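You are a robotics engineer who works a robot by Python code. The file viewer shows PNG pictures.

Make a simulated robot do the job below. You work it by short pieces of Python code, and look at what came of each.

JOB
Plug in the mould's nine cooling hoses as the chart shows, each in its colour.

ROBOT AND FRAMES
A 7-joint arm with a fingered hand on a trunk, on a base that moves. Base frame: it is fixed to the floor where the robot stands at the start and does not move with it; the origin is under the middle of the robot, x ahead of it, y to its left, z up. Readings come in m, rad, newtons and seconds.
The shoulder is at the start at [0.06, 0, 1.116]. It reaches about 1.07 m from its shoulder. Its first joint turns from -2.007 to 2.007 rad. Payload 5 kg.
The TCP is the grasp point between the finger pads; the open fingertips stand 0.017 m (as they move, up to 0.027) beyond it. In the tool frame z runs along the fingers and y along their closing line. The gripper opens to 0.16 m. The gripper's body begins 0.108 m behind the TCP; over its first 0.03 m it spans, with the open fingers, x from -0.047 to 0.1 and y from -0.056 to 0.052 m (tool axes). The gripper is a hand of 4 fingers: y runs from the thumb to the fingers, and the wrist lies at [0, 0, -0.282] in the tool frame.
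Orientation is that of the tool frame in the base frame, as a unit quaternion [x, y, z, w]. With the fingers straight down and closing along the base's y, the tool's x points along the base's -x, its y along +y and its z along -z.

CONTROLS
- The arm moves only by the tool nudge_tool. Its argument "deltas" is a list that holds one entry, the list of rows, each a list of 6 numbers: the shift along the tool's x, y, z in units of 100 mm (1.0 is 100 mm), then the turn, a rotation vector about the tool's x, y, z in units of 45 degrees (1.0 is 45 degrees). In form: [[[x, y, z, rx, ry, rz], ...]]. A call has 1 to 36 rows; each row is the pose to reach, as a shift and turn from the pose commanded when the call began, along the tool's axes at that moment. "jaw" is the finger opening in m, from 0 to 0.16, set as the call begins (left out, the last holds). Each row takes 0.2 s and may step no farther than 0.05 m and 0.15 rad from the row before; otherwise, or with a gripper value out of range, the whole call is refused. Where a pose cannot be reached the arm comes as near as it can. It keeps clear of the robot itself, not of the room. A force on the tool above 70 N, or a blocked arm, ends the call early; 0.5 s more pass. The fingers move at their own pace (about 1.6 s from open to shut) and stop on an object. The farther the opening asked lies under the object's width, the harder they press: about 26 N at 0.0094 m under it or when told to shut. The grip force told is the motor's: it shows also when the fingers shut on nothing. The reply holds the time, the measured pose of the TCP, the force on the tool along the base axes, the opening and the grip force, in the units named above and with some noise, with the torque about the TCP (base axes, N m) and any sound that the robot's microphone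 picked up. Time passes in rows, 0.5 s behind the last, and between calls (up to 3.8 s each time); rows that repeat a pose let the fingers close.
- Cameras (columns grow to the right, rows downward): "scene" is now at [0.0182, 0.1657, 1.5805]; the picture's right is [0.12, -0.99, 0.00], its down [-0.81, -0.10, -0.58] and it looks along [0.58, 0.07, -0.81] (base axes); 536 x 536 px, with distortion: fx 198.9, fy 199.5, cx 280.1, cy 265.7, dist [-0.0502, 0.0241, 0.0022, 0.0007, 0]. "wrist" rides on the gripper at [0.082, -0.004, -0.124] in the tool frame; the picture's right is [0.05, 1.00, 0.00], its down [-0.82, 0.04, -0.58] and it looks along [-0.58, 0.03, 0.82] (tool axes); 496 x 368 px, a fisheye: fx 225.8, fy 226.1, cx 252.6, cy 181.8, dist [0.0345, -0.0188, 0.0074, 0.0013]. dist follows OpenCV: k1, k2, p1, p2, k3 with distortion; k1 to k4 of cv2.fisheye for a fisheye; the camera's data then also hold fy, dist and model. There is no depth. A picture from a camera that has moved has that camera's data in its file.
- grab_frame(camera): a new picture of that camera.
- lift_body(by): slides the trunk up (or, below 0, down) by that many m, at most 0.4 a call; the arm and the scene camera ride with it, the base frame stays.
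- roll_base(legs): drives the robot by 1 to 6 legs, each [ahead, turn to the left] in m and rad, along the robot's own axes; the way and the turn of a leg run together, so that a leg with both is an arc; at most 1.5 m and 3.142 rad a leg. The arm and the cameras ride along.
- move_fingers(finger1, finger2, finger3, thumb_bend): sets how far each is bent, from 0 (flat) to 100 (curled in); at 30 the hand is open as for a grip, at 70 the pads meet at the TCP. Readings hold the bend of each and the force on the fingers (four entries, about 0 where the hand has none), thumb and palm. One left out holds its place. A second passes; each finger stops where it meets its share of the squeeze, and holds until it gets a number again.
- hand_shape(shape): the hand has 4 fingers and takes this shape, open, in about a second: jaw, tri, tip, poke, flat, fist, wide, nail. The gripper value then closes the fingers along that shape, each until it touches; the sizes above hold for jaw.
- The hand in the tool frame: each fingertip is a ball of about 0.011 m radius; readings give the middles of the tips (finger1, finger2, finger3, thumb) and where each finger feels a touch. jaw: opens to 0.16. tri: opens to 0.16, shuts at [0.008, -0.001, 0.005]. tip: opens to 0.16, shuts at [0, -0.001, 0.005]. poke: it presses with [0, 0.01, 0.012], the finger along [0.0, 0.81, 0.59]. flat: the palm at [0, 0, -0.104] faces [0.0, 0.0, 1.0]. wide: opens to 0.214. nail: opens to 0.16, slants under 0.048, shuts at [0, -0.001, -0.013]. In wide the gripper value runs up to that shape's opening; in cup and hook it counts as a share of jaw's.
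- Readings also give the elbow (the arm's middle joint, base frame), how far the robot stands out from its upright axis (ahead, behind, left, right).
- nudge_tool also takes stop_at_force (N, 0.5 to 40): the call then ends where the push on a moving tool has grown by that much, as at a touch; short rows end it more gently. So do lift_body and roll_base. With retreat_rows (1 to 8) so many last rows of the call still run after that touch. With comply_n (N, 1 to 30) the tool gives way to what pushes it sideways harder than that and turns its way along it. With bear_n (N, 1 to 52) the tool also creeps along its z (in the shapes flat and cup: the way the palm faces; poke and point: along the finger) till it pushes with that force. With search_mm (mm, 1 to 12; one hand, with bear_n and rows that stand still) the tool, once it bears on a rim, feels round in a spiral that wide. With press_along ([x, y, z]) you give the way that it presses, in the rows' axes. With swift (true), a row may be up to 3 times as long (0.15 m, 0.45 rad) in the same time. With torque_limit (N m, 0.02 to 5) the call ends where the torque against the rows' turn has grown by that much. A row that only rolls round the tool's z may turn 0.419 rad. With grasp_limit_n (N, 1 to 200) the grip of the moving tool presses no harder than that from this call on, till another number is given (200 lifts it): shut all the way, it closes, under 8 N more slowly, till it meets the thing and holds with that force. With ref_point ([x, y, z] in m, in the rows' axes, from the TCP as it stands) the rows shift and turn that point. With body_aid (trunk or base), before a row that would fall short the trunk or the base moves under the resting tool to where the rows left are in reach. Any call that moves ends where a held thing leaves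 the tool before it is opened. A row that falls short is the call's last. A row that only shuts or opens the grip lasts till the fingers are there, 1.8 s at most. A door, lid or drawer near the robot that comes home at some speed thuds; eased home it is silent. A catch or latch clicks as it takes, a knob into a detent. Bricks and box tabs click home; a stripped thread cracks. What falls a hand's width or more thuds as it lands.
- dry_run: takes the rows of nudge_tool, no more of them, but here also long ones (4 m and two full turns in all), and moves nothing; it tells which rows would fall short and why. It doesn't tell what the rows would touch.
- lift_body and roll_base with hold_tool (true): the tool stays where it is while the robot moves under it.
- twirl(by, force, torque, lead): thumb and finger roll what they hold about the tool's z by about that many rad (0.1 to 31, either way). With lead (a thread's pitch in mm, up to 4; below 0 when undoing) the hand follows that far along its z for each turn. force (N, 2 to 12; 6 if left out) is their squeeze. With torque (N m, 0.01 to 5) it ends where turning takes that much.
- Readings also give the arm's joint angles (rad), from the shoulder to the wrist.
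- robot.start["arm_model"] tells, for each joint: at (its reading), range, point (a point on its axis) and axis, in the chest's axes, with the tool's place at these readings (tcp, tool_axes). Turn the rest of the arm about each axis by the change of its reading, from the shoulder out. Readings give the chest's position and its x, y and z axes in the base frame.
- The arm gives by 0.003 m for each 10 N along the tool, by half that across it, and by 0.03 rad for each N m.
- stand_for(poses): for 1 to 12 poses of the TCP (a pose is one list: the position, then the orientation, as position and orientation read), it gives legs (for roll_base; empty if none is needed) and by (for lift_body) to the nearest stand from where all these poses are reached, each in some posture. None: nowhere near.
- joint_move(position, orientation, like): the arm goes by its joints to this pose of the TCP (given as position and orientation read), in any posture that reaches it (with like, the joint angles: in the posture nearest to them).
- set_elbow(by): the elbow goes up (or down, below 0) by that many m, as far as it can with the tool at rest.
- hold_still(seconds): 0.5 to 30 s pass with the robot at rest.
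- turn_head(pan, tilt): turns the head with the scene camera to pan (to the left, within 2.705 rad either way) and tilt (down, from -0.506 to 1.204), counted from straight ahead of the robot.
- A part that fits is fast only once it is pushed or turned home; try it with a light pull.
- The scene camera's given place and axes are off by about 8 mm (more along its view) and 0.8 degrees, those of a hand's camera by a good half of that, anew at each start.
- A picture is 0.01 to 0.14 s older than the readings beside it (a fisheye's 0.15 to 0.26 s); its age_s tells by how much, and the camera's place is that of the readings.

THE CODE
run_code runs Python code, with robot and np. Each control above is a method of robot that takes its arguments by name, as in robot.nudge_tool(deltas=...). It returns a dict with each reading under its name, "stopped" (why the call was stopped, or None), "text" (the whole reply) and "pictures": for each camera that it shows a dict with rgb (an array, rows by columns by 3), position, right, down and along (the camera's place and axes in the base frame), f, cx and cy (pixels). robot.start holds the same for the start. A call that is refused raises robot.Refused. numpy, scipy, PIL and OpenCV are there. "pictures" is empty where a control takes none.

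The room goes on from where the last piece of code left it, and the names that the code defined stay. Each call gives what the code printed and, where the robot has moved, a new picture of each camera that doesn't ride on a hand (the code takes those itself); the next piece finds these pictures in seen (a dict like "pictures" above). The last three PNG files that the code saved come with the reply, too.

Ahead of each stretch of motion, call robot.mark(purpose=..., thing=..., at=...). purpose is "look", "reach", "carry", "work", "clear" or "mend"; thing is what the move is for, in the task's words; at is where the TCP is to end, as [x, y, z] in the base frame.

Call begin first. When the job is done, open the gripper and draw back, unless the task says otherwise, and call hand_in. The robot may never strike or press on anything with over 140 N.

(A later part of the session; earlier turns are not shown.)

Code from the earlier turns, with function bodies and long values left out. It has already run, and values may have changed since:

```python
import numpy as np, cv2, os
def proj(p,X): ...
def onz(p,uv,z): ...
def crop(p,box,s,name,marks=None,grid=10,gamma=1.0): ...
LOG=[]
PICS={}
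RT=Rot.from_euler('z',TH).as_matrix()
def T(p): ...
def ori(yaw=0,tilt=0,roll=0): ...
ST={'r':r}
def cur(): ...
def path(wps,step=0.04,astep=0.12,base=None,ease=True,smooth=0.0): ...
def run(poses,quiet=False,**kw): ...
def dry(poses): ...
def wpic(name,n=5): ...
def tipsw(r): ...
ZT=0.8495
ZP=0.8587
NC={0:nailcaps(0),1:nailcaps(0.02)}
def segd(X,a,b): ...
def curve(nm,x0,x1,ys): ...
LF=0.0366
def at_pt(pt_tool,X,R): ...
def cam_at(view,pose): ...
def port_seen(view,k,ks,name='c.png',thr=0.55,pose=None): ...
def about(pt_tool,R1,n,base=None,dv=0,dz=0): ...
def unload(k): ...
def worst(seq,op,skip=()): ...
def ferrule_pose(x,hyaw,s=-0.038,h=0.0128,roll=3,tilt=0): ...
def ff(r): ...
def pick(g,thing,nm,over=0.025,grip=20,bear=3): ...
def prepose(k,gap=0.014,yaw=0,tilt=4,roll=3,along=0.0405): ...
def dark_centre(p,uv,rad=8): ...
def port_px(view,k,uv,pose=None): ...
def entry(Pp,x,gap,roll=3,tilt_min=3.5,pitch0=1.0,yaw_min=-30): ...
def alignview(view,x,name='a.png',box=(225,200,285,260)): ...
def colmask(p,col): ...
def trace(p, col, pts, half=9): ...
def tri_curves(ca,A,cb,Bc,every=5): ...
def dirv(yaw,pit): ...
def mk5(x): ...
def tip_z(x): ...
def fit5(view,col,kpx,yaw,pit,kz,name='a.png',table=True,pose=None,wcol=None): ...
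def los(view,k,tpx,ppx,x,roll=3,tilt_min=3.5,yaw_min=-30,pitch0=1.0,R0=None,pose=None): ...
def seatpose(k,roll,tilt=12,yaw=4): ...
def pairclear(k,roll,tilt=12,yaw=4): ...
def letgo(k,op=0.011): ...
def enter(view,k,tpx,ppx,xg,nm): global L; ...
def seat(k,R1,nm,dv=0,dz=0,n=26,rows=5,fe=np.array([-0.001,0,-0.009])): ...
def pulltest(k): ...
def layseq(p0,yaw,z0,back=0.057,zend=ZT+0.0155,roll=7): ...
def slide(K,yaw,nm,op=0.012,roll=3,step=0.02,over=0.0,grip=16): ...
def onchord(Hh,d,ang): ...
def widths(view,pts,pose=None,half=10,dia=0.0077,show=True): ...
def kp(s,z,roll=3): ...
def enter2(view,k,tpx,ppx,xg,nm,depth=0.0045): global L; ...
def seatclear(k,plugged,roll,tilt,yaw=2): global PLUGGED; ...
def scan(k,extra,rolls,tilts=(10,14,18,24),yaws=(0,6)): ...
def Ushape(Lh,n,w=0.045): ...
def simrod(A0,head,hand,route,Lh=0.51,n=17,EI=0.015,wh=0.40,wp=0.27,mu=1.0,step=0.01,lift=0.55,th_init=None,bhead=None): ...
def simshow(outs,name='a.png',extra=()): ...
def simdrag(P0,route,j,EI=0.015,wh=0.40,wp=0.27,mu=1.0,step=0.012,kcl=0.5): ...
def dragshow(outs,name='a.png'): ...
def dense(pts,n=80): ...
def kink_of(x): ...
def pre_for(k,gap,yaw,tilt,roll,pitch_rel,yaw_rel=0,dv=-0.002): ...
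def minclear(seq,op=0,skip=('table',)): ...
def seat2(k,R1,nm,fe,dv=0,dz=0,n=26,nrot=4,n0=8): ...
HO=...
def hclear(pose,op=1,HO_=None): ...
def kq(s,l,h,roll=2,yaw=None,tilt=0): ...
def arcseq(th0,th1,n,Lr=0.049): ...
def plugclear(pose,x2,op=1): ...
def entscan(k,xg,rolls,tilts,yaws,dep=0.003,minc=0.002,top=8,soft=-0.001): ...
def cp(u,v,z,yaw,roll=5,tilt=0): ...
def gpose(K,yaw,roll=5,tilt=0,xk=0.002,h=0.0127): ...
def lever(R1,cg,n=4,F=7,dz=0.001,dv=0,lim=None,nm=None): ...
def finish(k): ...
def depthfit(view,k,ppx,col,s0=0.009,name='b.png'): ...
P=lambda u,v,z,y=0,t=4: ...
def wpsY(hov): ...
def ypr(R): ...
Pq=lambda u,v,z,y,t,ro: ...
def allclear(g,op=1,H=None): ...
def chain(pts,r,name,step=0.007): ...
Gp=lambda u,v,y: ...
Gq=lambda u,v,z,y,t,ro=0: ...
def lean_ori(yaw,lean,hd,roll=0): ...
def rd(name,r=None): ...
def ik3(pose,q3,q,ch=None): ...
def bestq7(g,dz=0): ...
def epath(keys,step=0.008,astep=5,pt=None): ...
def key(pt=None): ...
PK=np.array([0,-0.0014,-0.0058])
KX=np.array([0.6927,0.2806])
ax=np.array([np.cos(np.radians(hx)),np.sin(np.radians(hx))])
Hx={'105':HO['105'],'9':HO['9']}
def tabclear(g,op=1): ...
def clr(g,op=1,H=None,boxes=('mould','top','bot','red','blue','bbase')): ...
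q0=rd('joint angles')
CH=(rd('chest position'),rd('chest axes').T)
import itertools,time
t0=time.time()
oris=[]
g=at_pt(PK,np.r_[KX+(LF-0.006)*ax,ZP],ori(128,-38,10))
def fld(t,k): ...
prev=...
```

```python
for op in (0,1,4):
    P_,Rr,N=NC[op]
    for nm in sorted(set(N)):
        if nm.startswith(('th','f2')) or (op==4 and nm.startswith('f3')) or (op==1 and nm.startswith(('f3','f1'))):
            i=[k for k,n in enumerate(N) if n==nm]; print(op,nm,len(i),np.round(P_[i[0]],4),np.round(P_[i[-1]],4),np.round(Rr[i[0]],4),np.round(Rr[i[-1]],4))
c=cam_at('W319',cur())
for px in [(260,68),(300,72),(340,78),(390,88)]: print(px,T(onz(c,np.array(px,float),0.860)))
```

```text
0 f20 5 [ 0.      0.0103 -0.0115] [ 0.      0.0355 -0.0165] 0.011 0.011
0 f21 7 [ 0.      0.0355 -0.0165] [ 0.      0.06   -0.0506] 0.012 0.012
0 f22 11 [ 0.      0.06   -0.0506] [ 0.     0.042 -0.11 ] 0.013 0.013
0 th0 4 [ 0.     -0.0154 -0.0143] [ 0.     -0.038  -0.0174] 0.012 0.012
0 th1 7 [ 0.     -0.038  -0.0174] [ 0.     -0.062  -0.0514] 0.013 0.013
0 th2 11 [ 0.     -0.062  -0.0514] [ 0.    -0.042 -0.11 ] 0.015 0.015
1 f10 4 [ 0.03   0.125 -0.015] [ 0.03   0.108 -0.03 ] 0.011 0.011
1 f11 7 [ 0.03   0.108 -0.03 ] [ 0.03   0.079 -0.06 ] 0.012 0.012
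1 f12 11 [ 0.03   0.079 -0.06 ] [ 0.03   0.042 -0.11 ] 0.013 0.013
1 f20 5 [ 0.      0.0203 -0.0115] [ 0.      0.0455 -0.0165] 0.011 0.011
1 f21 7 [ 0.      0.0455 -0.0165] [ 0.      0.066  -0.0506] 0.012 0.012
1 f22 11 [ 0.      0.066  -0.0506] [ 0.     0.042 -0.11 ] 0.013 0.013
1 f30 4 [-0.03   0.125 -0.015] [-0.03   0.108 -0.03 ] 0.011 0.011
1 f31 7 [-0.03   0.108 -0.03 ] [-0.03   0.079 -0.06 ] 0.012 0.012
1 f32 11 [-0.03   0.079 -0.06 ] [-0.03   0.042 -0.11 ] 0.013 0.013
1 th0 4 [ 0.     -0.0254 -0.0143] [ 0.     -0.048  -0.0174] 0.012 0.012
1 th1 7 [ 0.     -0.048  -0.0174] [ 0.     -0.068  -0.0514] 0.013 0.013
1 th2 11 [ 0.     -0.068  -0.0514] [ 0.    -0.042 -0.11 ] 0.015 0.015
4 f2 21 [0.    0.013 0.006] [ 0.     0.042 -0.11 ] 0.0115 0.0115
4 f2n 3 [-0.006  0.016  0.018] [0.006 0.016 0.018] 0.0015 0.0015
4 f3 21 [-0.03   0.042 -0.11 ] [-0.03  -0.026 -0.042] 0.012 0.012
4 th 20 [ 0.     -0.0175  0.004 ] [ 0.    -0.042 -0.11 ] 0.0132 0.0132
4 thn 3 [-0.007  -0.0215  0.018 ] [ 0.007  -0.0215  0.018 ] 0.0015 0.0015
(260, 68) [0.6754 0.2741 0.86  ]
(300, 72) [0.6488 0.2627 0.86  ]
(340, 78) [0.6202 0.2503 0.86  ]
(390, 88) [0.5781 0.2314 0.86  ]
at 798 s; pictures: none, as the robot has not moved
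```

```python
def mkNC(base,f1c,f3c):
    P_,Rr,N=NC[base]; P4,R4,N4=NC[4]; i4=[k for k,n in enumerate(N4) if n=='f3']
    keep=[k for k,n in enumerate(N) if not ((f1c and n.startswith('f1')) or (f3c and n.startswith('f3')))]
    Ps=[P_[keep]]; Rs=[Rr[keep]]; Ns=[N[k] for k in keep]
    if f3c: Ps.append(P4[i4]); Rs.append(R4[i4]); Ns+=['f3c']*len(i4)
    if f1c: Ps.append(P4[i4]*np.array([-1,1,1])); Rs.append(R4[i4]); Ns+=['f1c']*len(i4)
    return np.vstack(Ps),np.concatenate(Rs),Ns
NC[5]=mkNC(1,False,True); NC[6]=mkNC(1,True,True)
Hx={'105':HO['105'],'9':HO['9']}
def f2tab(g,op):
    P_,Rr,N=NC[op]; X=(P_@g[1].T+g[0])@RT; sp=[i for i,n in enumerate(N) if n.startswith(('f2','th'))]; return round(float((X[sp,2]-Rr[sp]).min()-ZT),4)
for op in (5,6):
  res=[]
  for s in (0.016,):
    Pp=np.r_[KX+(LF-s)*ax,ZP]
    for yaw in range(105,141,5):
      for tilt in range(-40,-9,5):
        for roll in range(-20,9,4):
          g=at_pt(PK,Pp,ori(yaw,tilt,roll)); h,hh,sp=clr(g,op,Hx,boxes=('mould','bot','blue','bbase')); ft=f2tab(g,op)
          res.append((round(min(h[0][1][0],sp,ft+0.002,min(v[0] for v in hh.values())+0.004),4),s,yaw,tilt,roll,h,hh,sp,ft))
  res.sort(key=lambda x:-x[0]); print('op',op)
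  for r_ in res[:10]:
    g=at_pt(PK,np.r_[KX+(LF-r_[1])*ax,ZP],ori(*r_[2:5])); print(r_, round(ik3(g,0.35,q0)[0][6],2))
```

```text
op 5
(-0.003, 0.016, 120, -35, -8, [('bot', (-0.0, 'th1')), ('bbase', (0.0021, 'th1'))], {'105': (-0.007, 'f11'), '9': (-0.0064, 'f11')}, -0.0004, -0.0006) -2.63
(-0.0034, 0.016, 120, -30, -8, [('bot', (-0.0003, 'th1')), ('blue', (0.0013, 'th2'))], {'105': (-0.0074, 'f11'), '9': (-0.0046, 'f11')}, 0.0029, -0.0002) -2.64
(-0.0038, 0.016, 130, -40, -12, [('bbase', (0.0072, 'th1')), ('bot', (0.0077, 'th1'))], {'105': (-0.0069, 'f22'), '9': (-0.003, 'f11')}, -0.0038, -0.0045) -2.45
(-0.0039, 0.016, 125, -40, -12, [('bot', (0.0045, 'th1')), ('bbase', (0.0056, 'th1'))], {'105': (-0.0041, 'f11'), '9': (-0.0079, 'f11')}, -0.0038, -0.0045) -2.47
(-0.0039, 0.016, 125, -40, -8, [('bbase', (0.0025, 'th1')), ('bot', (0.003, 'th1'))], {'105': (-0.0079, 'f11'), '9': (-0.0035, 'f11')}, -0.0037, -0.0012) -2.6
(-0.0039, 0.016, 125, -35, -12, [('bot', (0.0043, 'th1')), ('bbase', (0.006, 'th1'))], {'105': (-0.006, 'f22'), '9': (-0.0052, 'f11')}, -0.0039, -0.004) -2.48
(-0.0041, 0.016, 115, -25, -8, [('blue', (-0.0041, 'th2')), ('bot', (-0.0026, 'th1'))], {'105': (-0.0071, 'f11'), '9': (-0.008, 'f11')}, 0.0014, 0.0003) -2.65
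(-0.0041, 0.016, 120, -40, -8, [('bot', (0.0002, 'th1')), ('bbase', (0.0015, 'th1'))], {'105': (-0.0081, 'f11'), '9': (-0.0073, 'f11')}, -0.0037, -0.0012) -2.63
(-0.0048, 0.016, 125, -40, 4, [('bbase', (-0.0048, 'th1')), ('bot', (0.0014, 'th1'))], {'105': (-0.0077, 'f22'), '9': (0.0101, 'f21')}, -0.0034, 0.0018) -3.0
(-0.0048, 0.016, 125, -35, -8, [('bot', (0.0026, 'th1')), ('bbase', (0.0028, 'th1'))], {'105': (-0.0088, 'f11'), '9': (-0.0015, 'f11')}, -0.0004, -0.0006) -2.62
op 6
(-0.0025, 0.016, 115, -35, -8, [('bot', (-0.0023, 'th1')), ('blue', (-0.0017, 'th2'))], {'105': (-0.0065, 'f1c'), '9': (0.0011, 'f1c')}, -0.0004, -0.0006) -2.64
(-0.0027, 0.016, 110, -35, -12, [('blue', (-0.0027, 'th2')), ('bot', (-0.0019, 'th1'))], {'105': (-0.0044, 'f1c'), '9': (0.0041, 'f1c')}, -0.0005, -0.004) -2.52
(-0.0035, 0.016, 125, -40, 0, [('bbase', (-0.003, 'th1')), ('bot', (0.0018, 'th1'))], {'105': (-0.0067, 'f22'), '9': (0.0015, 'f1c')}, -0.0035, 0.0026) -2.87
(-0.0036, 0.016, 120, -40, -4, [('bbase', (-0.0016, 'th1')), ('bot', (-0.0008, 'th1'))], {'105': (-0.0039, 'f1c'), '9': (0.0029, 'f1c')}, -0.0036, 0.001) -2.76
(-0.0036, 0.016, 125, -40, -4, [('bbase', (-0.0005, 'th1')), ('bot', (0.0022, 'th1'))], {'105': (-0.0071, 'f1c'), '9': (-0.0004, 'f1c')}, -0.0036, 0.001) -2.73
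(-0.0037, 0.016, 115, -40, -8, [('bot', (-0.0022, 'th1')), ('blue', (-0.0007, 'th2'))], {'105': (-0.0027, 'f1c'), '9': (0.0052, 'f1c')}, -0.0037, -0.0012) -2.65
(-0.0037, 0.016, 115, -40, -4, [('bot', (-0.0037, 'th1')), ('blue', (-0.0033, 'th2'))], {'105': (-0.0018, 'f1c'), '9': (0.006, 'f1c')}, -0.0036, 0.001) -2.78
(-0.0037, 0.016, 120, -40, -8, [('bot', (0.0002, 'th1')), ('bbase', (0.0015, 'th1'))], {'105': (-0.006, 'f1c'), '9': (0.0015, 'f1c')}, -0.0037, -0.0012) -2.63
(-0.0038, 0.016, 110, -40, -12, [('bot', (-0.0021, 'th1')), ('blue', (-0.0021, 'th2'))], {'105': (-0.0006, 'f1c'), '9': (0.0079, 'f1c')}, -0.0038, -0.0045) -2.55
(-0.0038, 0.016, 115, -40, -12, [('bot', (-0.0002, 'th1')), ('blue', (0.0022, 'th2'))], {'105': (-0.0039, 'f1c'), '9': (0.0044, 'f1c')}, -0.0038, -0.0045) -2.52
at 798 s; pictures: none, as the robot has not moved
```

```python
c=cam_at('W319',cur())
blue=[T(onz(c,np.array(px,float),z)) for px,z in [((236,33),0.858),((265,56),0.855),((300,82),0.853),((330,103),0.853),((350,120),0.853),((378,156),0.853),((410,166),0.853)]]
blk=[T(onz(c,np.array(px,float),z)) for px,z in [((238,67),0.8587),((260,68),0.859),((300,72),0.860),((340,78),0.863),((390,88),0.868)]]
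print(np.round(blue,3).tolist()); print(np.round(blk,3).tolist())
Hx={'105':HO['105'],'9':HO['9'],'bf':blue,'X':blk}
for op in (5,):
 for s in (0.007,0.010):
  res=[]
  Pp=np.r_[KX+(LF-s)*ax,ZP]
  for yaw in range(108,131,3):
      for tilt in range(-33,-11,3):
        for roll in range(-8,5,2):
          g=at_pt(PK,Pp,ori(yaw,tilt,roll)); h,hh,sp=clr(g,op,Hx,boxes=('mould','bot','blue','bbase')); ft=f2tab(g,op)
          res.append((round(min(h[0][1][0],sp,ft+0.002,hh['105'][0]+0.012,hh['9'][0]+0.008,hh['bf'][0]+0.003,hh['X'][0]+0.001),4),s,yaw,tilt,roll,h,hh,sp,ft))
  res.sort(key=lambda x:-x[0]); print('op',op)
  for r_ in res[:8]:
    g=at_pt(PK,np.r_[KX+(LF-r_[1])*ax,ZP],ori(*r_[2:5])); print(r_, round(ik3(g,0.35,q0)[0][6],2))
```

```text
[[0.704, 0.255, 0.858], [0.677, 0.262, 0.855], [0.645, 0.267, 0.853], [0.617, 0.27, 0.853], [0.597, 0.273, 0.853], [0.56, 0.285, 0.853], [0.524, 0.276, 0.853]]
[[0.69, 0.28, 0.859], [0.675, 0.274, 0.859], [0.649, 0.263, 0.86], [0.621, 0.252, 0.863], [0.582, 0.236, 0.868]]
op 5
(0.0022, 0.007, 123, -27, -6, [('bbase', (0.005, 'th1')), ('bot', (0.0076, 'th1'))], {'105': (-0.0095, 'f11'), '9': (-0.0027, 'f11'), 'bf': (-0.0008, 'f21'), 'X': (0.0021, 'f11')}, 0.005, 0.001) -2.72
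(0.0021, 0.007, 123, -24, -6, [('bbase', (0.005, 'th1')), ('blue', (0.007, 'th2'))], {'105': (-0.0092, 'f11'), '9': (-0.0019, 'f11'), 'bf': (-0.0009, 'f21'), 'X': (0.0025, 'f11')}, 0.0055, 0.0011) -2.75
(0.002, 0.007, 123, -30, -6, [('bbase', (0.0051, 'th1')), ('bot', (0.008, 'th1'))], {'105': (-0.01, 'f11'), '9': (-0.0033, 'f11'), 'bf': (-0.0007, 'f21'), 'X': (0.0018, 'f11')}, 0.003, 0.0008) -2.7
(0.0014, 0.007, 126, -30, 4, [('bbase', (0.0014, 'th1')), ('blue', (0.0062, 'th2'))], {'105': (-0.0086, 'f22'), '9': (0.0097, 'f11'), 'bf': (0.0052, 'f21'), 'X': (0.0078, 'f21')}, 0.0032, 0.0029) -3.04
(0.0012, 0.007, 126, -33, 2, [('bbase', (0.0022, 'th1')), ('blue', (0.0085, 'th2'))], {'105': (-0.0098, 'f11'), '9': (0.0071, 'f11'), 'bf': (0.0036, 'f21'), 'X': (0.0074, 'f21')}, 0.0012, 0.0035) -2.95
(0.0012, 0.007, 126, -33, 4, [('bbase', (0.0016, 'th1')), ('blue', (0.0075, 'th2'))], {'105': (-0.0077, 'f10'), '9': (0.0095, 'f11'), 'bf': (0.0051, 'f21'), 'X': (0.0081, 'f21')}, 0.0012, 0.0026) -3.02
(0.0012, 0.007, 126, -30, 2, [('bbase', (0.002, 'th1')), ('blue', (0.0072, 'th2'))], {'105': (-0.0108, 'f11'), '9': (0.0075, 'f11'), 'bf': (0.0036, 'f21'), 'X': (0.0071, 'f21')}, 0.0032, 0.0037) -2.97
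(0.0012, 0.007, 129, -33, 4, [('bbase', (0.0033, 'th1')), ('blue', (0.0107, 'th2'))], {'105': (-0.0105, 'f22'), '9': (0.01, 'f21'), 'bf': (0.0042, 'f21'), 'X': (0.006, 'f21')}, 0.0012, 0.0026) -3.01
op 5
(0.0017, 0.01, 120, -24, -6, [('blue', (0.0023, 'th2')), ('bbase', (0.0027, 'th1'))], {'105': (-0.0087, 'f11'), '9': (-0.0034, 'f11'), 'bf': (-0.0007, 'f21'), 'X': (0.0007, 'f11')}, 0.0055, 0.0011) -2.74
(0.0016, 0.01, 120, -27, -6, [('bbase', (0.0026, 'th1')), ('bot', (0.0032, 'th1'))], {'105': (-0.0092, 'f11'), '9': (-0.004, 'f11'), 'bf': (-0.0006, 'f21'), 'X': (0.0006, 'f11')}, 0.005, 0.001) -2.72
(0.0013, 0.01, 120, -30, -6, [('bbase', (0.0025, 'th1')), ('bot', (0.0035, 'th1'))], {'105': (-0.0098, 'f11'), '9': (-0.0047, 'f11'), 'bf': (-0.0005, 'f21'), 'X': (0.0003, 'f10')}, 0.003, 0.0008) -2.7
(0.0013, 0.01, 120, -21, -6, [('blue', (0.0013, 'th2')), ('plug5', (0.0018, 'cam0'))], {'105': (-0.0097, 'f22'), '9': (-0.0026, 'f11'), 'bf': (-0.0009, 'f21'), 'X': (0.001, 'f11')}, 0.0042, 0.0012) -2.77
(0.0011, 0.01, 120, -27, -4, [('bbase', (0.0011, 'th1')), ('blue', (0.0019, 'th2'))], {'105': (-0.0109, 'f11'), '9': (-0.0024, 'f11'), 'bf': (0.0007, 'f21'), 'X': (0.0031, 'f10')}, 0.005, 0.0018) -2.78
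(0.001, 0.01, 120, -33, -6, [('bbase', (0.0024, 'th1')), ('bot', (0.0038, 'th1'))], {'105': (-0.0107, 'f11'), '9': (-0.0052, 'f11'), 'bf': (-0.0004, 'f21'), 'X': (0.0001, 'f10')}, 0.001, 0.0007) -2.69
(0.001, 0.01, 120, -30, -4, [('bbase', (0.001, 'th1')), ('blue', (0.0029, 'th2'))], {'105': (-0.0104, 'f11'), '9': (-0.0028, 'f11'), 'bf': (0.0008, 'f21'), 'X': (0.0031, 'f10')}, 0.003, 0.0016) -2.77
(0.001, 0.01, 123, -33, -6, [('bbase', (0.0034, 'th1')), ('bot', (0.0057, 'th1'))], {'105': (-0.0102, 'f11'), '9': (-0.003, 'f11'), 'bf': (-0.0019, 'f21'), 'X': (0.0028, 'f11')}, 0.001, 0.0007) -2.69
at 798 s; pictures: none, as the robot has not moved
```

```python
ST['cmd']=cur()
k0=key(); 
seq=epath([k0,[k0[0]-0.003,k0[1]+0.004,0.885,116,-26,2],[0.632,0.362,0.915,118,-23,1]],step=0.014)
print([clr(g,4,Hx)[0][0] for g in seq], [clr(g,4,Hx)[1]['105'] for g in seq])
print(dry(seq)['text'][:200])
robot.mark(purpose='mend',thing='free plug of the black hose 6-3: lift to change to the nail pinch',at=[float(x) for x in seq[-1][0]])
r=run(seq,stop_at_force=None) if False else run(seq,grasp_limit_n=200); ff(r)
W=wpic('W320',3); crop(W,(0,0,496,368),2.2,'a.png',grid=20,gamma=0.65)
```

```text
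[('blue', (0.0312, 'th')), ('blue', (0.0334, 'th')), ('blue', (0.0382, 'th')), ('blue', (0.0448, 'th')), ('blue', (0.0507, 'th')), ('top', (0.0521, 'cam0'))] [(0.026, 'f10'), (0.0316, 'f10'), (0.0412, 'f10'), (0.0516, 'f10'), (0.0608, 'f10'), (0.0645, 'f10')]
every row is in reach
fingertips at the last pose, as now bent (base frame): [[0.375, 0.471, 0.948], [0.424, 0.561, 0.914], [0.416, 0.632, 0.956], [0.454, 0.599, 0.914]]
t 799.8 uvz [0.6291 0.3651 0.9189] F(uvz) [ 1.   0.1 -0.1] Tq [ 0.01  0.03 -0.02] gap 0.1403 grip 0.2 stop None
   q [-0.935, 1.143, 0.447, 1.016, -1.285, 1.552, -2.983] elbow [0.364 0.178 1.336] chest z 1.2069
   >> joints allow a turn about the tool's z of: [6.283, 0.0]
   >> stops so far: 1, the hardest at 97 N
   [ 1.0238  0.1086 -0.1   ] ['finger forces: [0.0, 0.0, 0.0, 0.1, 0.0, 0.0]'] [] []
at 800 s; pictures: scene, a.png
```

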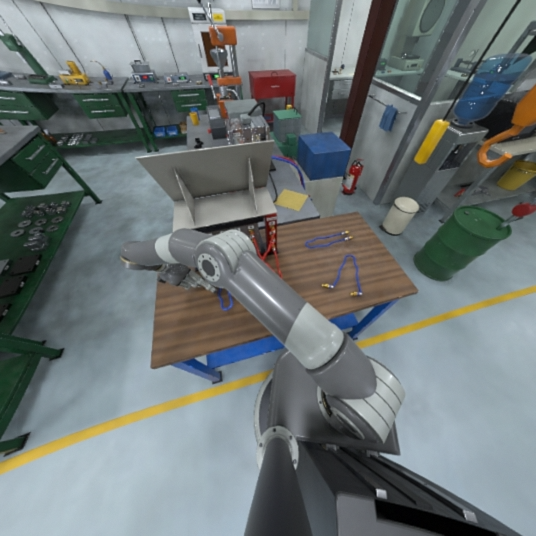

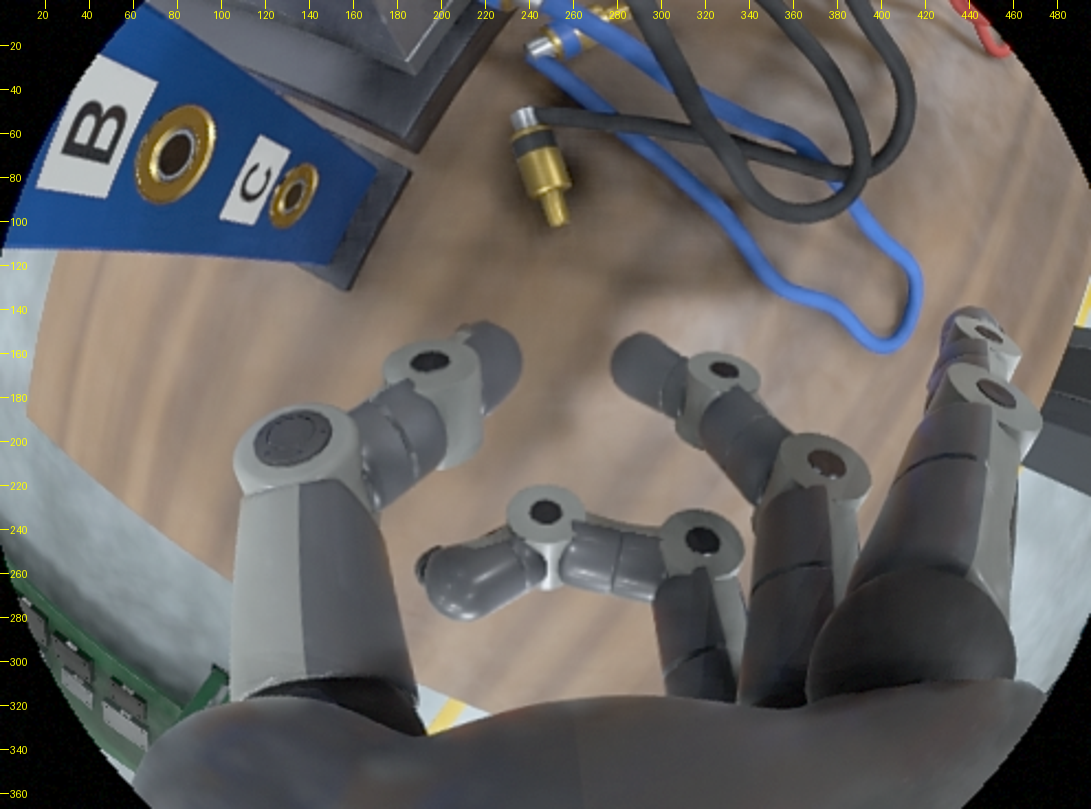

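```python
c2=cam_at('W320',cur())
print('kink',T(onz(c2,np.array([237.5,50.5]),ZP)),'tip',T(onz(c2,np.array([254,101.5]),ZP)))
r=robot.hand_shape(shape='nail'); ST['r']=r; LOG.append(r['text']); ff(r); print(r['fingertips'])
g1=at_pt(PK,np.array([0.642,0.345,0.912]),ori(121,-23,-2))
seq=path([g1],step=0.004,astep=0.02); print(len(seq))
robot.mark(purpose='mend',thing='free plug of the black hose 6-3: narrow the nail pinch on the way to it',at=[float(x) for x in g1[0]])
r=run(seq,jaw=0.025); ff(r); print(r['fingertips'])
r=robot.move_fingers(finger3=100); ST['r']=r; LOG.append(r['text']); ff(r); print(r['fingertips'],rd('bend'))
W=wpic('W321',3); crop(W,(0,0,496,368),2.2,'a.png',grid=20,gamma=0.65)
```

```text
kink [0.6908 0.2826 0.8587] tip [0.6534 0.3176 0.8587]
   [-0.1199  0.4854  0.9   ] ['finger forces: [0.0, 0.0, 0.0, 0.0, 0.0, 0.1]'] [] []
[[0.0299, 0.1253, -0.0146], [0.0003, 0.089, 0.0069], [-0.0301, 0.1151, -0.0074], [0.0001, -0.0887, 0.005]]
8
t 802.8 uvz [0.6422 0.3449 0.9077] F(uvz) [-0.2  0.3 -0.3] Tq [-0.04 -0.01  0.04] gap 0.0438 grip 0.0 stop None
   q [-0.873, 1.1, 0.463, 1.155, -1.297, 1.391, -2.897] elbow [0.37  0.155 1.352] chest z 1.2069
   >> joints allow a turn about the tool's z of: [6.283, 0.0]
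   >> stops so far: 1, the hardest at 97 N
   [-0.198   0.3013 -0.3   ] ['finger forces: [0.0, 0.0, 0.1, 0.1, 0.0, 0.0]'] [] []
[[0.0299, 0.1253, -0.0146], [-0.0002, 0.026, -0.0118], [-0.03, 0.1237, -0.0154], [0.0008, -0.0382, -0.0084]]
   [-0.9735  0.5219  0.2   ] ['finger forces: [0.1, 0.0, 0.0, 0.0, 0.1, 0.0]'] [] []
[[0.0299, 0.1253, -0.0146], [-0.0002, 0.0234, -0.0124], [-0.0296, 0.0766, 0.0105], [-0.0006, -0.0275, -0.0131]] [ 1. 69. 37. 53.]
at 804 s; pictures: scene, a.png
```

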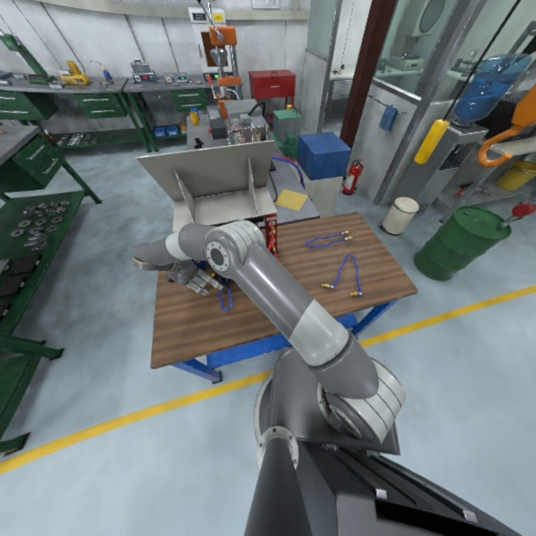

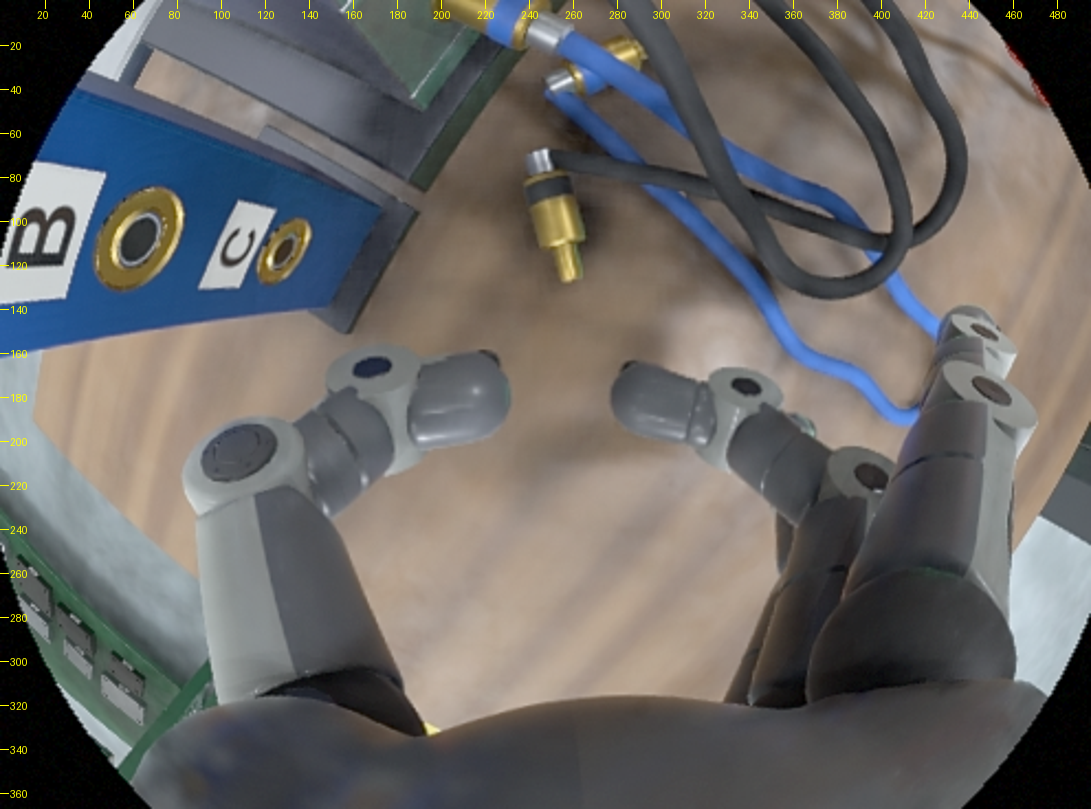

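```python
r=robot.hold_still(seconds=0.8); ST['r']=r; LOG.append(r['text']); print(r['fingertips'],rd('bend'))
W=wpic('W322',4); c3=cam_at('W322',ST['cmd'])
crop(W,(200,40,420,220),5,'a.png',grid=10,gamma=0.65)
print(T(cur()[0]-ST['cmd'][0]))
```

```text
[[0.0299, 0.1253, -0.0146], [-0.0002, 0.0234, -0.0124], [-0.0295, 0.0377, 0.0132], [-0.0006, -0.0275, -0.0131]] [ 1. 69. 55. 53.]
[-0.0006  0.0013 -0.0002]
at 805 s; pictures: scene, a.png
```

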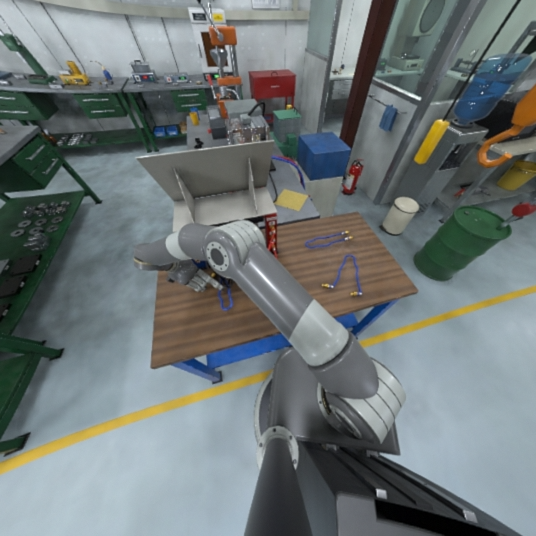

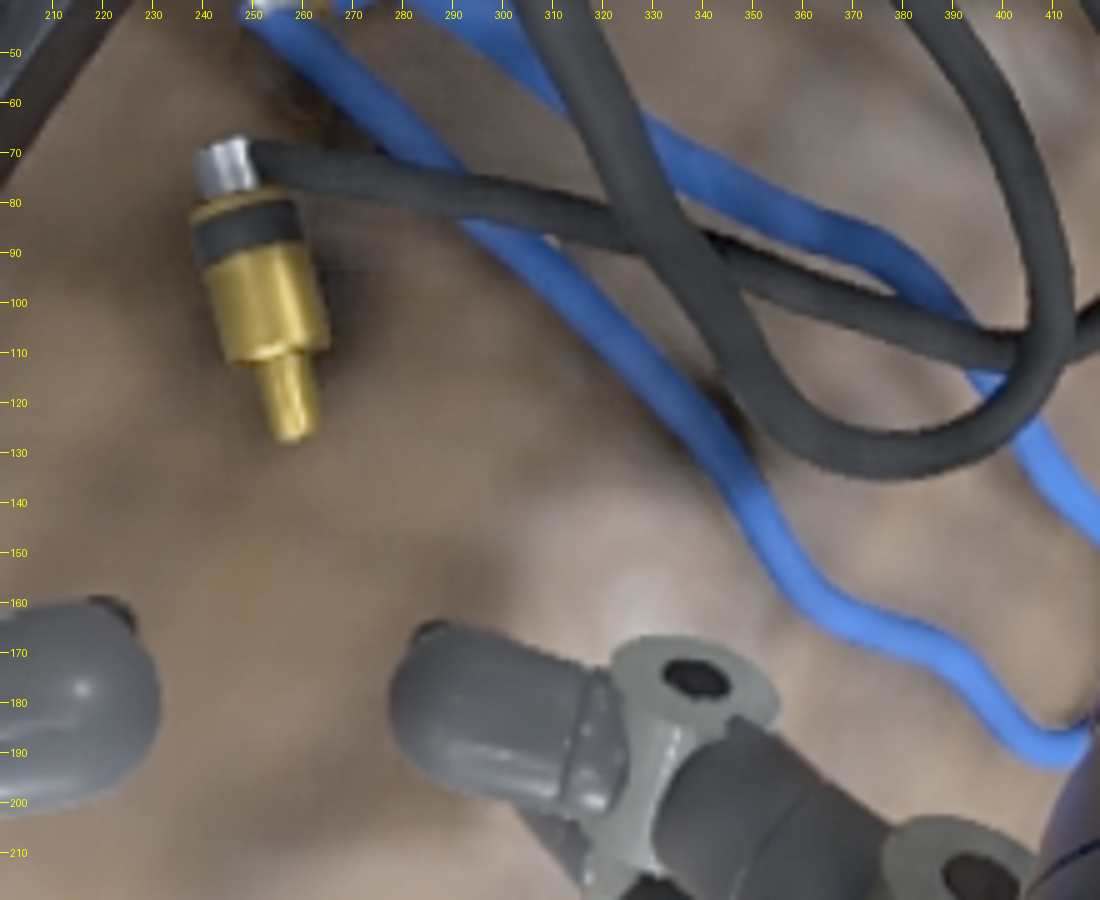

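```python
print('kink',T(onz(c3,np.array([243.3,68.5]),ZP)),'face',T(onz(c3,np.array([255.5,109.5]),ZP)),'tip',T(onz(c3,np.array([258.6,126.5]),ZP)))
def curve_tri(ca,pa,cb,pb):
    """points pa in view a, polyline pb in view b"""
    pb=np.array(pb,float); s=np.r_[0,np.cumsum(np.linalg.norm(np.diff(pb,axis=0),axis=1))]; ss=np.linspace(0,s[-1],400); Pb=np.stack([np.interp(ss,s,pb[:,j]) for j in (0,1)],1)
    out=[]
    for p in pa:
        zs=np.linspace(0.85,1.0,151); X=np.array([onz(ca,np.array(p,float),z) for z in zs]); uv=proj(cb,X)
        d=np.linalg.norm(uv[:,None]-Pb[None],axis=2).min(1); loc=[i for i in range(1,150) if d[i]<=d[i-1] and d[i]<=d[i+1] and d[i]<2.5]
        out.append([np.round(T(X[i]),3).tolist() for i in loc])
    return out
cA=cam_at('W317',PICS['W317']['tool']); cB=cam_at('W320',PICS['W320']['tool'])
s=2.2
pa=np.array([(700,0),(735,90),(775,165),(815,235),(845,262),(885,268),(925,245),(945,195),(935,130),(895,60),(840,0)])/s
pb=np.array([(650,0),(675,60),(705,125),(735,175),(765,205),(800,214),(835,205),(857,175),(855,125),(830,70),(775,0)])/s
for o in curve_tri(cA,pa,cB,pb): print(o)
```

```text
kink [0.6943 0.2804 0.8587] face [0.6659 0.305  0.8587] tip [0.6557 0.3157 0.8587]
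[[0.661, 0.257, 0.934]]
[[0.645, 0.263, 0.918]]
[[0.63, 0.276, 0.92]]
[[0.609, 0.28, 0.909], [0.61, 0.281, 0.911], [0.611, 0.282, 0.913]]
[[0.575, 0.262, 0.867], [0.58, 0.266, 0.876], [0.582, 0.267, 0.879], [0.584, 0.269, 0.882], [0.585, 0.27, 0.885], [0.605, 0.286, 0.921], [0.606, 0.287, 0.923]]
[[0.576, 0.267, 0.893], [0.625, 0.305, 0.968]]
[[0.568, 0.254, 0.899], [0.635, 0.311, 0.987]]
[[0.576, 0.243, 0.911], [0.641, 0.312, 0.995]]
[[0.592, 0.235, 0.92], [0.644, 0.31, 0.997]]
[[0.611, 0.226, 0.922], [0.648, 0.306, 0.996]]
[[0.629, 0.213, 0.916], [0.652, 0.301, 0.993]]
at 805 s; pictures: none, as the robot has not moved
```

```python
L105=[(0.696,0.265,0.974),(0.68,0.261,0.955),(0.661,0.259,0.934),(0.645,0.264,0.921),(0.63,0.273,0.916),(0.609,0.279,0.908),(0.59,0.276,0.9),(0.576,0.266,0.895),(0.569,0.253,0.898),(0.577,0.24,0.905),(0.592,0.23,0.912),(0.611,0.22,0.915),(0.63,0.211,0.914),(0.696,0.204,0.914)]
HO['105']=L105; Hx['105']=L105
g2=at_pt(PK,np.array([0.631,0.368,0.922]),ori(121,-23,-2))
sw=np.array([[0.03,0.125,-0.015],[0.03,0.10,0.004],[0.03,0.077,0.011],[0.03,0.04,0.015],[0.03,0.012,0.008],[0.03,-0.02,-0.015]])
for gg in (ST['cmd'],g2):
    X=(sw@gg[1].T+gg[0])@RT; pl=np.array(L105); print(np.round(np.min([segd(X,a,b) for a,b in zip(pl[:-1],pl[1:])],0)-0.0035-0.016,3))
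robot.mark(purpose='mend',thing='free plug of the black hose 6-3: room to curl finger 1',at=[float(x) for x in g2[0]])
r=run(path([g2],step=0.012),quiet=True); ff(r)
r=robot.move_fingers(finger1=100); ST['r']=r; LOG.append(r['text']); print(r['fingertips'],rd('bend'))
```

```text
[ 0.019 -0.004 -0.015  0.001  0.022  0.055]
[0.041 0.018 0.009 0.018 0.04  0.073]
   [-0.5636 -0.304  -0.3   ] ['finger forces: [0.0, 0.0, 0.1, 0.0, 0.0, 0.1]'] [] []
[[0.0301, 0.0781, 0.0114], [-0.0002, 0.0234, -0.0124], [-0.0298, -0.0249, -0.0252], [-0.0006, -0.0275, -0.0131]] [36. 69. 89. 47.]
at 808 s; pictures: scene
```

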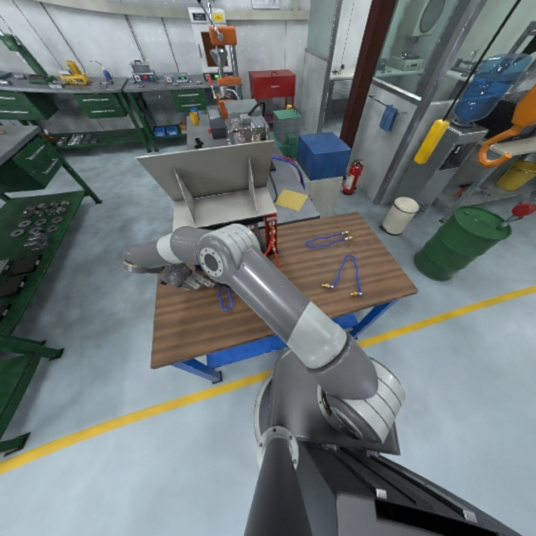

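```python
r=robot.hold_still(seconds=2.6); ST['r']=r; LOG.append(r['text']); print(r['fingertips'],rd('bend'))
FX=np.array([0.6660,0.3053]); ax=np.array([-0.735,0.678])
for s in (0.009,0.012):
  res=[]
  Pp=np.r_[FX-s*ax,ZP]
  for yaw in range(112,131,3):
      for tilt in range(-30,-11,3):
        for roll in range(-8,5,2):
          g=at_pt(PK,Pp,ori(yaw,tilt,roll)); h,hh,sp=clr(g,6,Hx,boxes=('mould','bot','blue','bbase')); ft=f2tab(g,6)
          res.append((round(min(h[0][1][0],sp,ft+0.002,hh['105'][0]+0.014,hh['9'][0]+0.008,hh['bf'][0]+0.002,hh['X'][0]+0.001),4),s,yaw,tilt,roll,h,hh,sp,ft))
  res.sort(key=lambda x:-x[0])
  for r_ in res[:7]:
    g=at_pt(PK,Pp,ori(*r_[2:5])); print(r_, round(ik3(g,0.35,q0)[0][6],2))
W=wpic('W323',3); crop(W,(0,0,496,368),2.2,'a.png',grid=20,gamma=0.65)
```

```text
[[0.0292, -0.0177, -0.0088], [-0.0002, 0.0234, -0.0124], [-0.0298, -0.0246, -0.0526], [-0.0006, -0.0275, -0.0131]] [ 82.  69. 100.  55.]
(0.0026, 0.009, 118, -30, -6, [('bbase', (0.0026, 'th1')), ('bot', (0.0033, 'th1'))], {'105': (-0.0092, 'f1c'), '9': (0.0008, 'f1c'), 'bf': (0.0008, 'f21'), 'X': (0.0097, 'f21')}, 0.003, 0.0008) -2.7
(0.0025, 0.009, 118, -27, -6, [('blue', (0.0025, 'th2')), ('bbase', (0.0027, 'th1'))], {'105': (-0.0107, 'f1c'), '9': (-0.0016, 'f1c'), 'bf': (0.0006, 'f21'), 'X': (0.0092, 'f21')}, 0.005, 0.001) -2.71
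(0.002, 0.009, 121, -27, -4, [('bbase', (0.002, 'th1')), ('blue', (0.0036, 'th2'))], {'105': (-0.0102, 'f1c'), '9': (-0.0028, 'f1c'), 'bf': (0.0003, 'f21'), 'X': (0.007, 'f21')}, 0.005, 0.0018) -2.79
(0.002, 0.009, 121, -24, -4, [('bbase', (0.002, 'th1')), ('blue', (0.0026, 'th2'))], {'105': (-0.0113, 'f1c'), '9': (-0.0052, 'f1c'), 'bf': (0.0002, 'f21'), 'X': (0.0065, 'f21')}, 0.007, 0.0019) -2.81
(0.0019, 0.009, 121, -30, -4, [('bbase', (0.0019, 'th1')), ('bot', (0.0045, 'th1'))], {'105': (-0.0087, 'f1c'), '9': (-0.0004, 'f1c'), 'bf': (0.0004, 'f21'), 'X': (0.0074, 'f21')}, 0.003, 0.0016) -2.77
(0.0019, 0.009, 124, -30, -2, [('bbase', (0.0019, 'th1')), ('bot', (0.0062, 'th1'))], {'105': (-0.0094, 'f22'), '9': (-0.0013, 'f1c'), 'bf': (0.0004, 'f21'), 'X': (0.0053, 'f21')}, 0.0031, 0.0024) -2.84
(0.0018, 0.009, 115, -30, -8, [('blue', (0.0023, 'th2')), ('bot', (0.0026, 'th1'))], {'105': (-0.0087, 'f1c'), '9': (0.0023, 'f1c'), 'bf': (0.0017, 'f21'), 'X': (0.012, 'f20')}, 0.0029, -0.0002) -2.63
(0.001, 0.012, 118, -30, -6, [('bot', (0.001, 'th1')), ('blue', (0.0011, 'th2'))], {'105': (-0.0097, 'f1c'), '9': (-0.0016, 'f1c'), 'bf': (-0.0006, 'f21'), 'X': (0.007, 'f21')}, 0.003, 0.0008) -2.7
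(0.0007, 0.012, 121, -27, -4, [('bbase', (0.0007, 'th1')), ('blue', (0.0014, 'th2'))], {'105': (-0.0105, 'f1c'), '9': (-0.0052, 'f1c'), 'bf': (-0.0008, 'f21'), 'X': (0.0043, 'f21')}, 0.005, 0.0018) -2.79
(0.0006, 0.012, 121, -30, -4, [('bbase', (0.0006, 'th1')), ('bot', (0.002, 'th1'))], {'105': (-0.0093, 'f1c'), '9': (-0.0028, 'f1c'), 'bf': (-0.0008, 'f21'), 'X': (0.0048, 'f21')}, 0.003, 0.0016) -2.77
(0.0004, 0.012, 127, -30, -2, [('bbase', (0.0014, 'th1')), ('bot', (0.0056, 'th1'))], {'105': (-0.0136, 'f22'), '9': (-0.0054, 'f1c'), 'bf': (-0.0013, 'f21'), 'X': (0.0005, 'f21')}, 0.0031, 0.0024) -2.85
(0.0003, 0.012, 118, -30, -8, [('bot', (0.0017, 'th1')), ('blue', (0.0026, 'th2'))], {'105': (-0.0107, 'f1c'), '9': (-0.0022, 'f1c'), 'bf': (-0.0017, 'f21'), 'X': (0.0069, 'f21')}, 0.0029, -0.0002) -2.63
(0.0003, 0.012, 118, -27, -6, [('blue', (0.0003, 'th2')), ('bot', (0.0008, 'th1'))], {'105': (-0.0109, 'f1c'), '9': (-0.004, 'f1c'), 'bf': (-0.0007, 'f21'), 'X': (0.0065, 'f21')}, 0.005, 0.001) -2.71
(0.0003, 0.012, 121, -24, -4, [('blue', (0.0004, 'th2')), ('bbase', (0.0008, 'th1'))], {'105': (-0.0121, 'f22'), '9': (-0.0077, 'f1c'), 'bf': (-0.0009, 'f21'), 'X': (0.0039, 'f21')}, 0.007, 0.0019) -2.81
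at 810 s; pictures: scene, a.png
```

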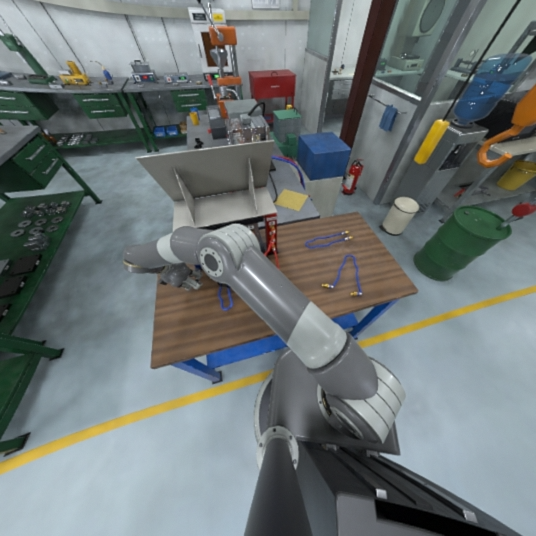

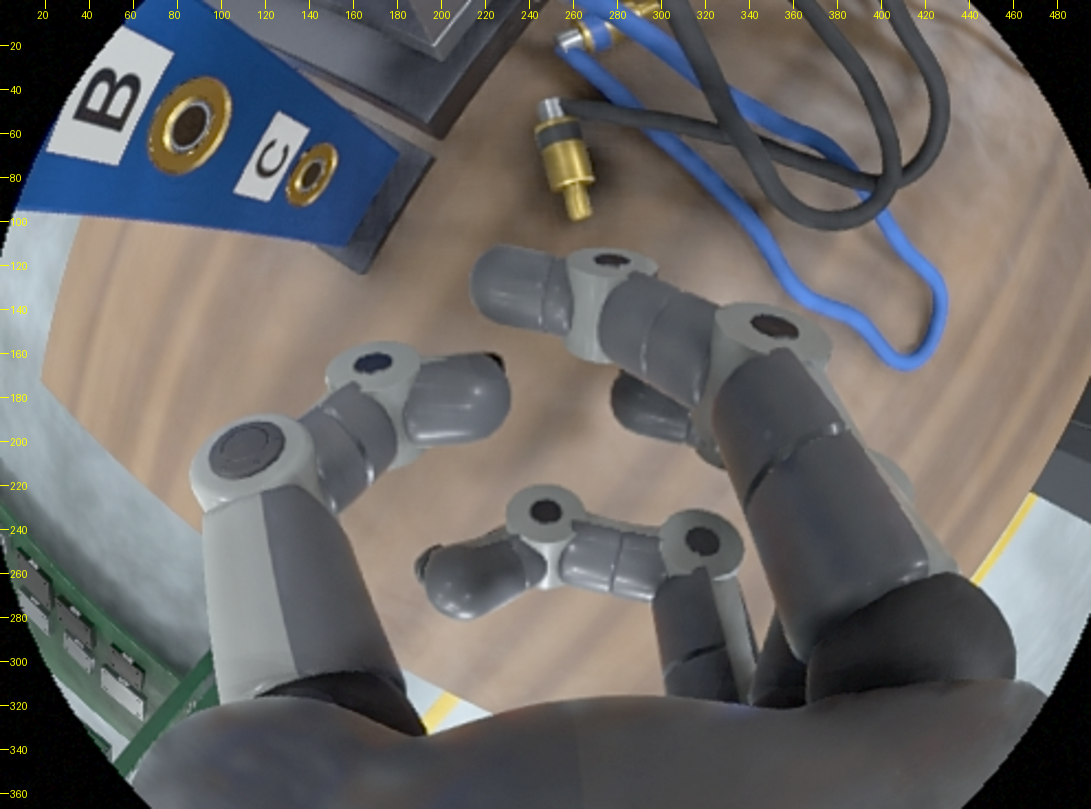

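```python
PK2=np.array([0,-0.0028,-0.0058]); o_=(121,-24.5,-4); Pp=FX-0.010*ax
k0=key(PK2)
s1=epath([k0,[Pp[0]-0.020,Pp[1]+0.030,0.893,*o_],[Pp[0]-0.006,Pp[1]+0.010,0.879,*o_]],step=0.012,pt=PK2)
s2=[at_pt(PK2,np.array([Pp[0]-0.006*f,Pp[1]+0.010*f,z]),ori(*o_)) for f,z in [(0.6,0.875),(0.25,0.871),(0,0.867),(0,0.863),(0,0.860),(0,0.857),(0,0.855)]]
for g in s1[-3:]+s2[::2]: print(clr(g,6,Hx))
print(dry(s1+s2)['text'][:100])
robot.mark(purpose='reach',thing='free plug of the black hose 6-3',at=[float(x) for x in s2[-2][0]])
r=run(s1,grasp_limit_n=200); ff(r); print(rd('bend'))
W=wpic('W324',3); crop(W,(0,0,496,368),2.2,'a.png',grid=20,gamma=0.65)
```

```text
([('blue', (0.0159, 'th2')), ('bbase', (0.0312, 'th1'))], {'105': (0.0031, 'f21'), '9': (0.0252, 'f1c'), 'bf': (0.0316, 'f21'), 'X': (0.0373, 'f21')}, 0.0335)
([('blue', (0.0109, 'th2')), ('bot', (0.0232, 'th1'))], {'105': (-0.0039, 'f21'), '9': (0.0159, 'f1c'), 'bf': (0.024, 'f21'), 'X': (0.0277, 'f21')}, 0.0285)
([('blue', (0.0092, 'th2')), ('bot', (0.0201, 'th1'))], {'105': (-0.0064, 'f21'), '9': (0.0127, 'f1c'), 'bf': (0.0215, 'f21'), 'X': (0.0244, 'f21')}, 0.0269)
([('blue', (0.0068, 'th2')), ('bot', (0.0146, 'th1'))], {'105': (-0.0104, 'f1c'), '9': (0.0068, 'f1c'), 'bf': (0.0162, 'f21'), 'X': (0.0184, 'f21')}, 0.0229)
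([('blue', (0.0032, 'th2')), ('bot', (0.0062, 'th1'))], {'105': (-0.0143, 'f22'), '9': (-0.0029, 'f1c'), 'bf': (0.0066, 'f21'), 'X': (0.0083, 'f21')}, 0.0149)
([('blue', (0.0032, 'th2')), ('bbase', (0.0033, 'th1'))], {'105': (-0.0128, 'f1c'), '9': (-0.0056, 'f1c'), 'bf': (0.0003, 'f21'), 'X': (0.0057, 'f21')}, 0.0079)
([('bbase', (0.0002, 'th1')), ('blue', (0.0032, 'th2'))], {'105': (-0.012, 'f1c'), '9': (-0.0064, 'f1c'), 'bf': (-0.0036, 'f21'), 'X': (0.0051, 'f21')}, 0.0029)
every row is in reach
fingertips at the last pose, as now bent (base frame): [[0.532, 0.535, 0.871],
t 812.6 uvz [0.6649 0.3067 0.8734] F(uvz) [-0.2  0.1 -1.2] Tq [-0.02 -0.02 -0.05] gap 0.0258 grip 0.0 stop None
   q [-0.829, 1.124, 0.426, 1.206, -1.323, 1.272, -2.817] elbow [0.376 0.143 1.343] chest z 1.2069
   >> joints allow a turn about the tool's z of: [6.283, -0.175]
   >> stops so far: 1, the hardest at 97 N
   [-0.1841  0.0781 -1.2   ] ['finger forces: [0.0, 0.0, 0.0, 0.0, 0.0, 0.0]'] [] []
[ 95.  69. 100.  53.]
at 813 s; pictures: scene, a.png
```

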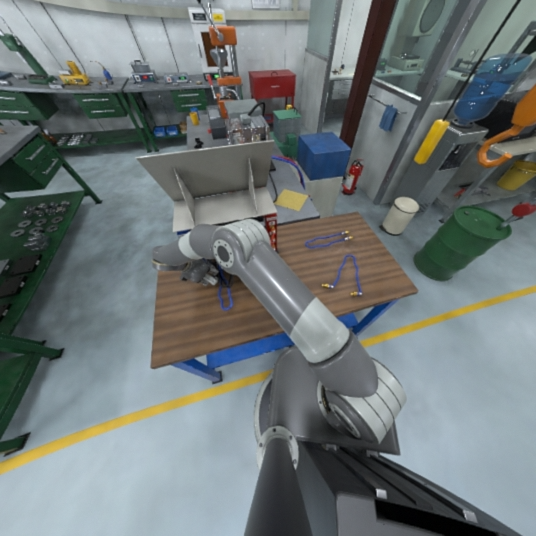

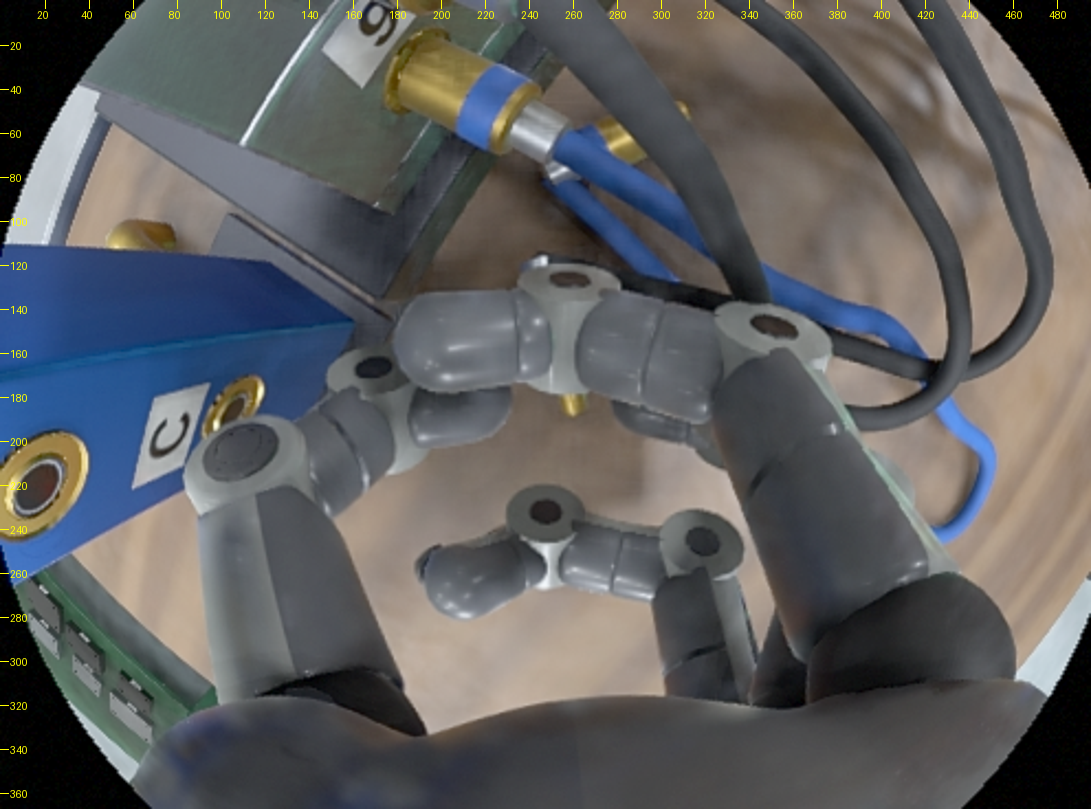

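```python
c4=cam_at('W324',cur()); print('kink',T(onz(c4,np.array([243.5,119.]),ZP)),'tip',T(onz(c4,np.array([259.5,187.5]),ZP)))
r=run(s2,stop_at_force=4.5,grasp_limit_n=14); ff(r); print(T(cur()[0]+cur()[1]@PK2), r['fingertips'])
W=wpic('W325',3); crop(W,(140,80,380,280),4.5,'a.png',grid=10,gamma=0.6)
```

```text
kink [0.6907 0.282  0.8587] tip [0.6542 0.3171 0.8587]
   (ended 0.0082 m, 0.010 rad off the last row)
t 814.5 uvz [0.6716 0.2968 0.8575] F(uvz) [-1.3  2.  -0.1] Tq [-0.06 -0.02 -0.05] gap 0.0346 grip 0.1 stop stopped in row 7: the force on the tool changed by as much as was asked; the commanded pose now lies on the row's line, as far along as the tool got
   q [-0.82, 1.15, 0.414, 1.199, -1.326, 1.246, -2.81] elbow [0.384 0.142 1.332] chest z 1.2068
   >> joints allow a turn about the tool's z of: [6.283, -0.175]
   >> stops so far: 1, the hardest at 97 N
   >> stopped in row 7: the force on the tool changed by as much as was asked; the commanded pose now lies on the row's line, as far along as the tool got
   [-1.3331  1.9781 -0.1   ] ['finger forces: [0.0, 0.1, 0.0, 0.1, 0.0, 0.0]'] [] []
[0.6725 0.3001 0.8629] [[0.0299, -0.0254, -0.0536], [-0.0002, 0.0234, -0.0124], [-0.0298, -0.0246, -0.0526], [0.0003, -0.027, -0.0142]]
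at 815 s; pictures: scene, a.png
```

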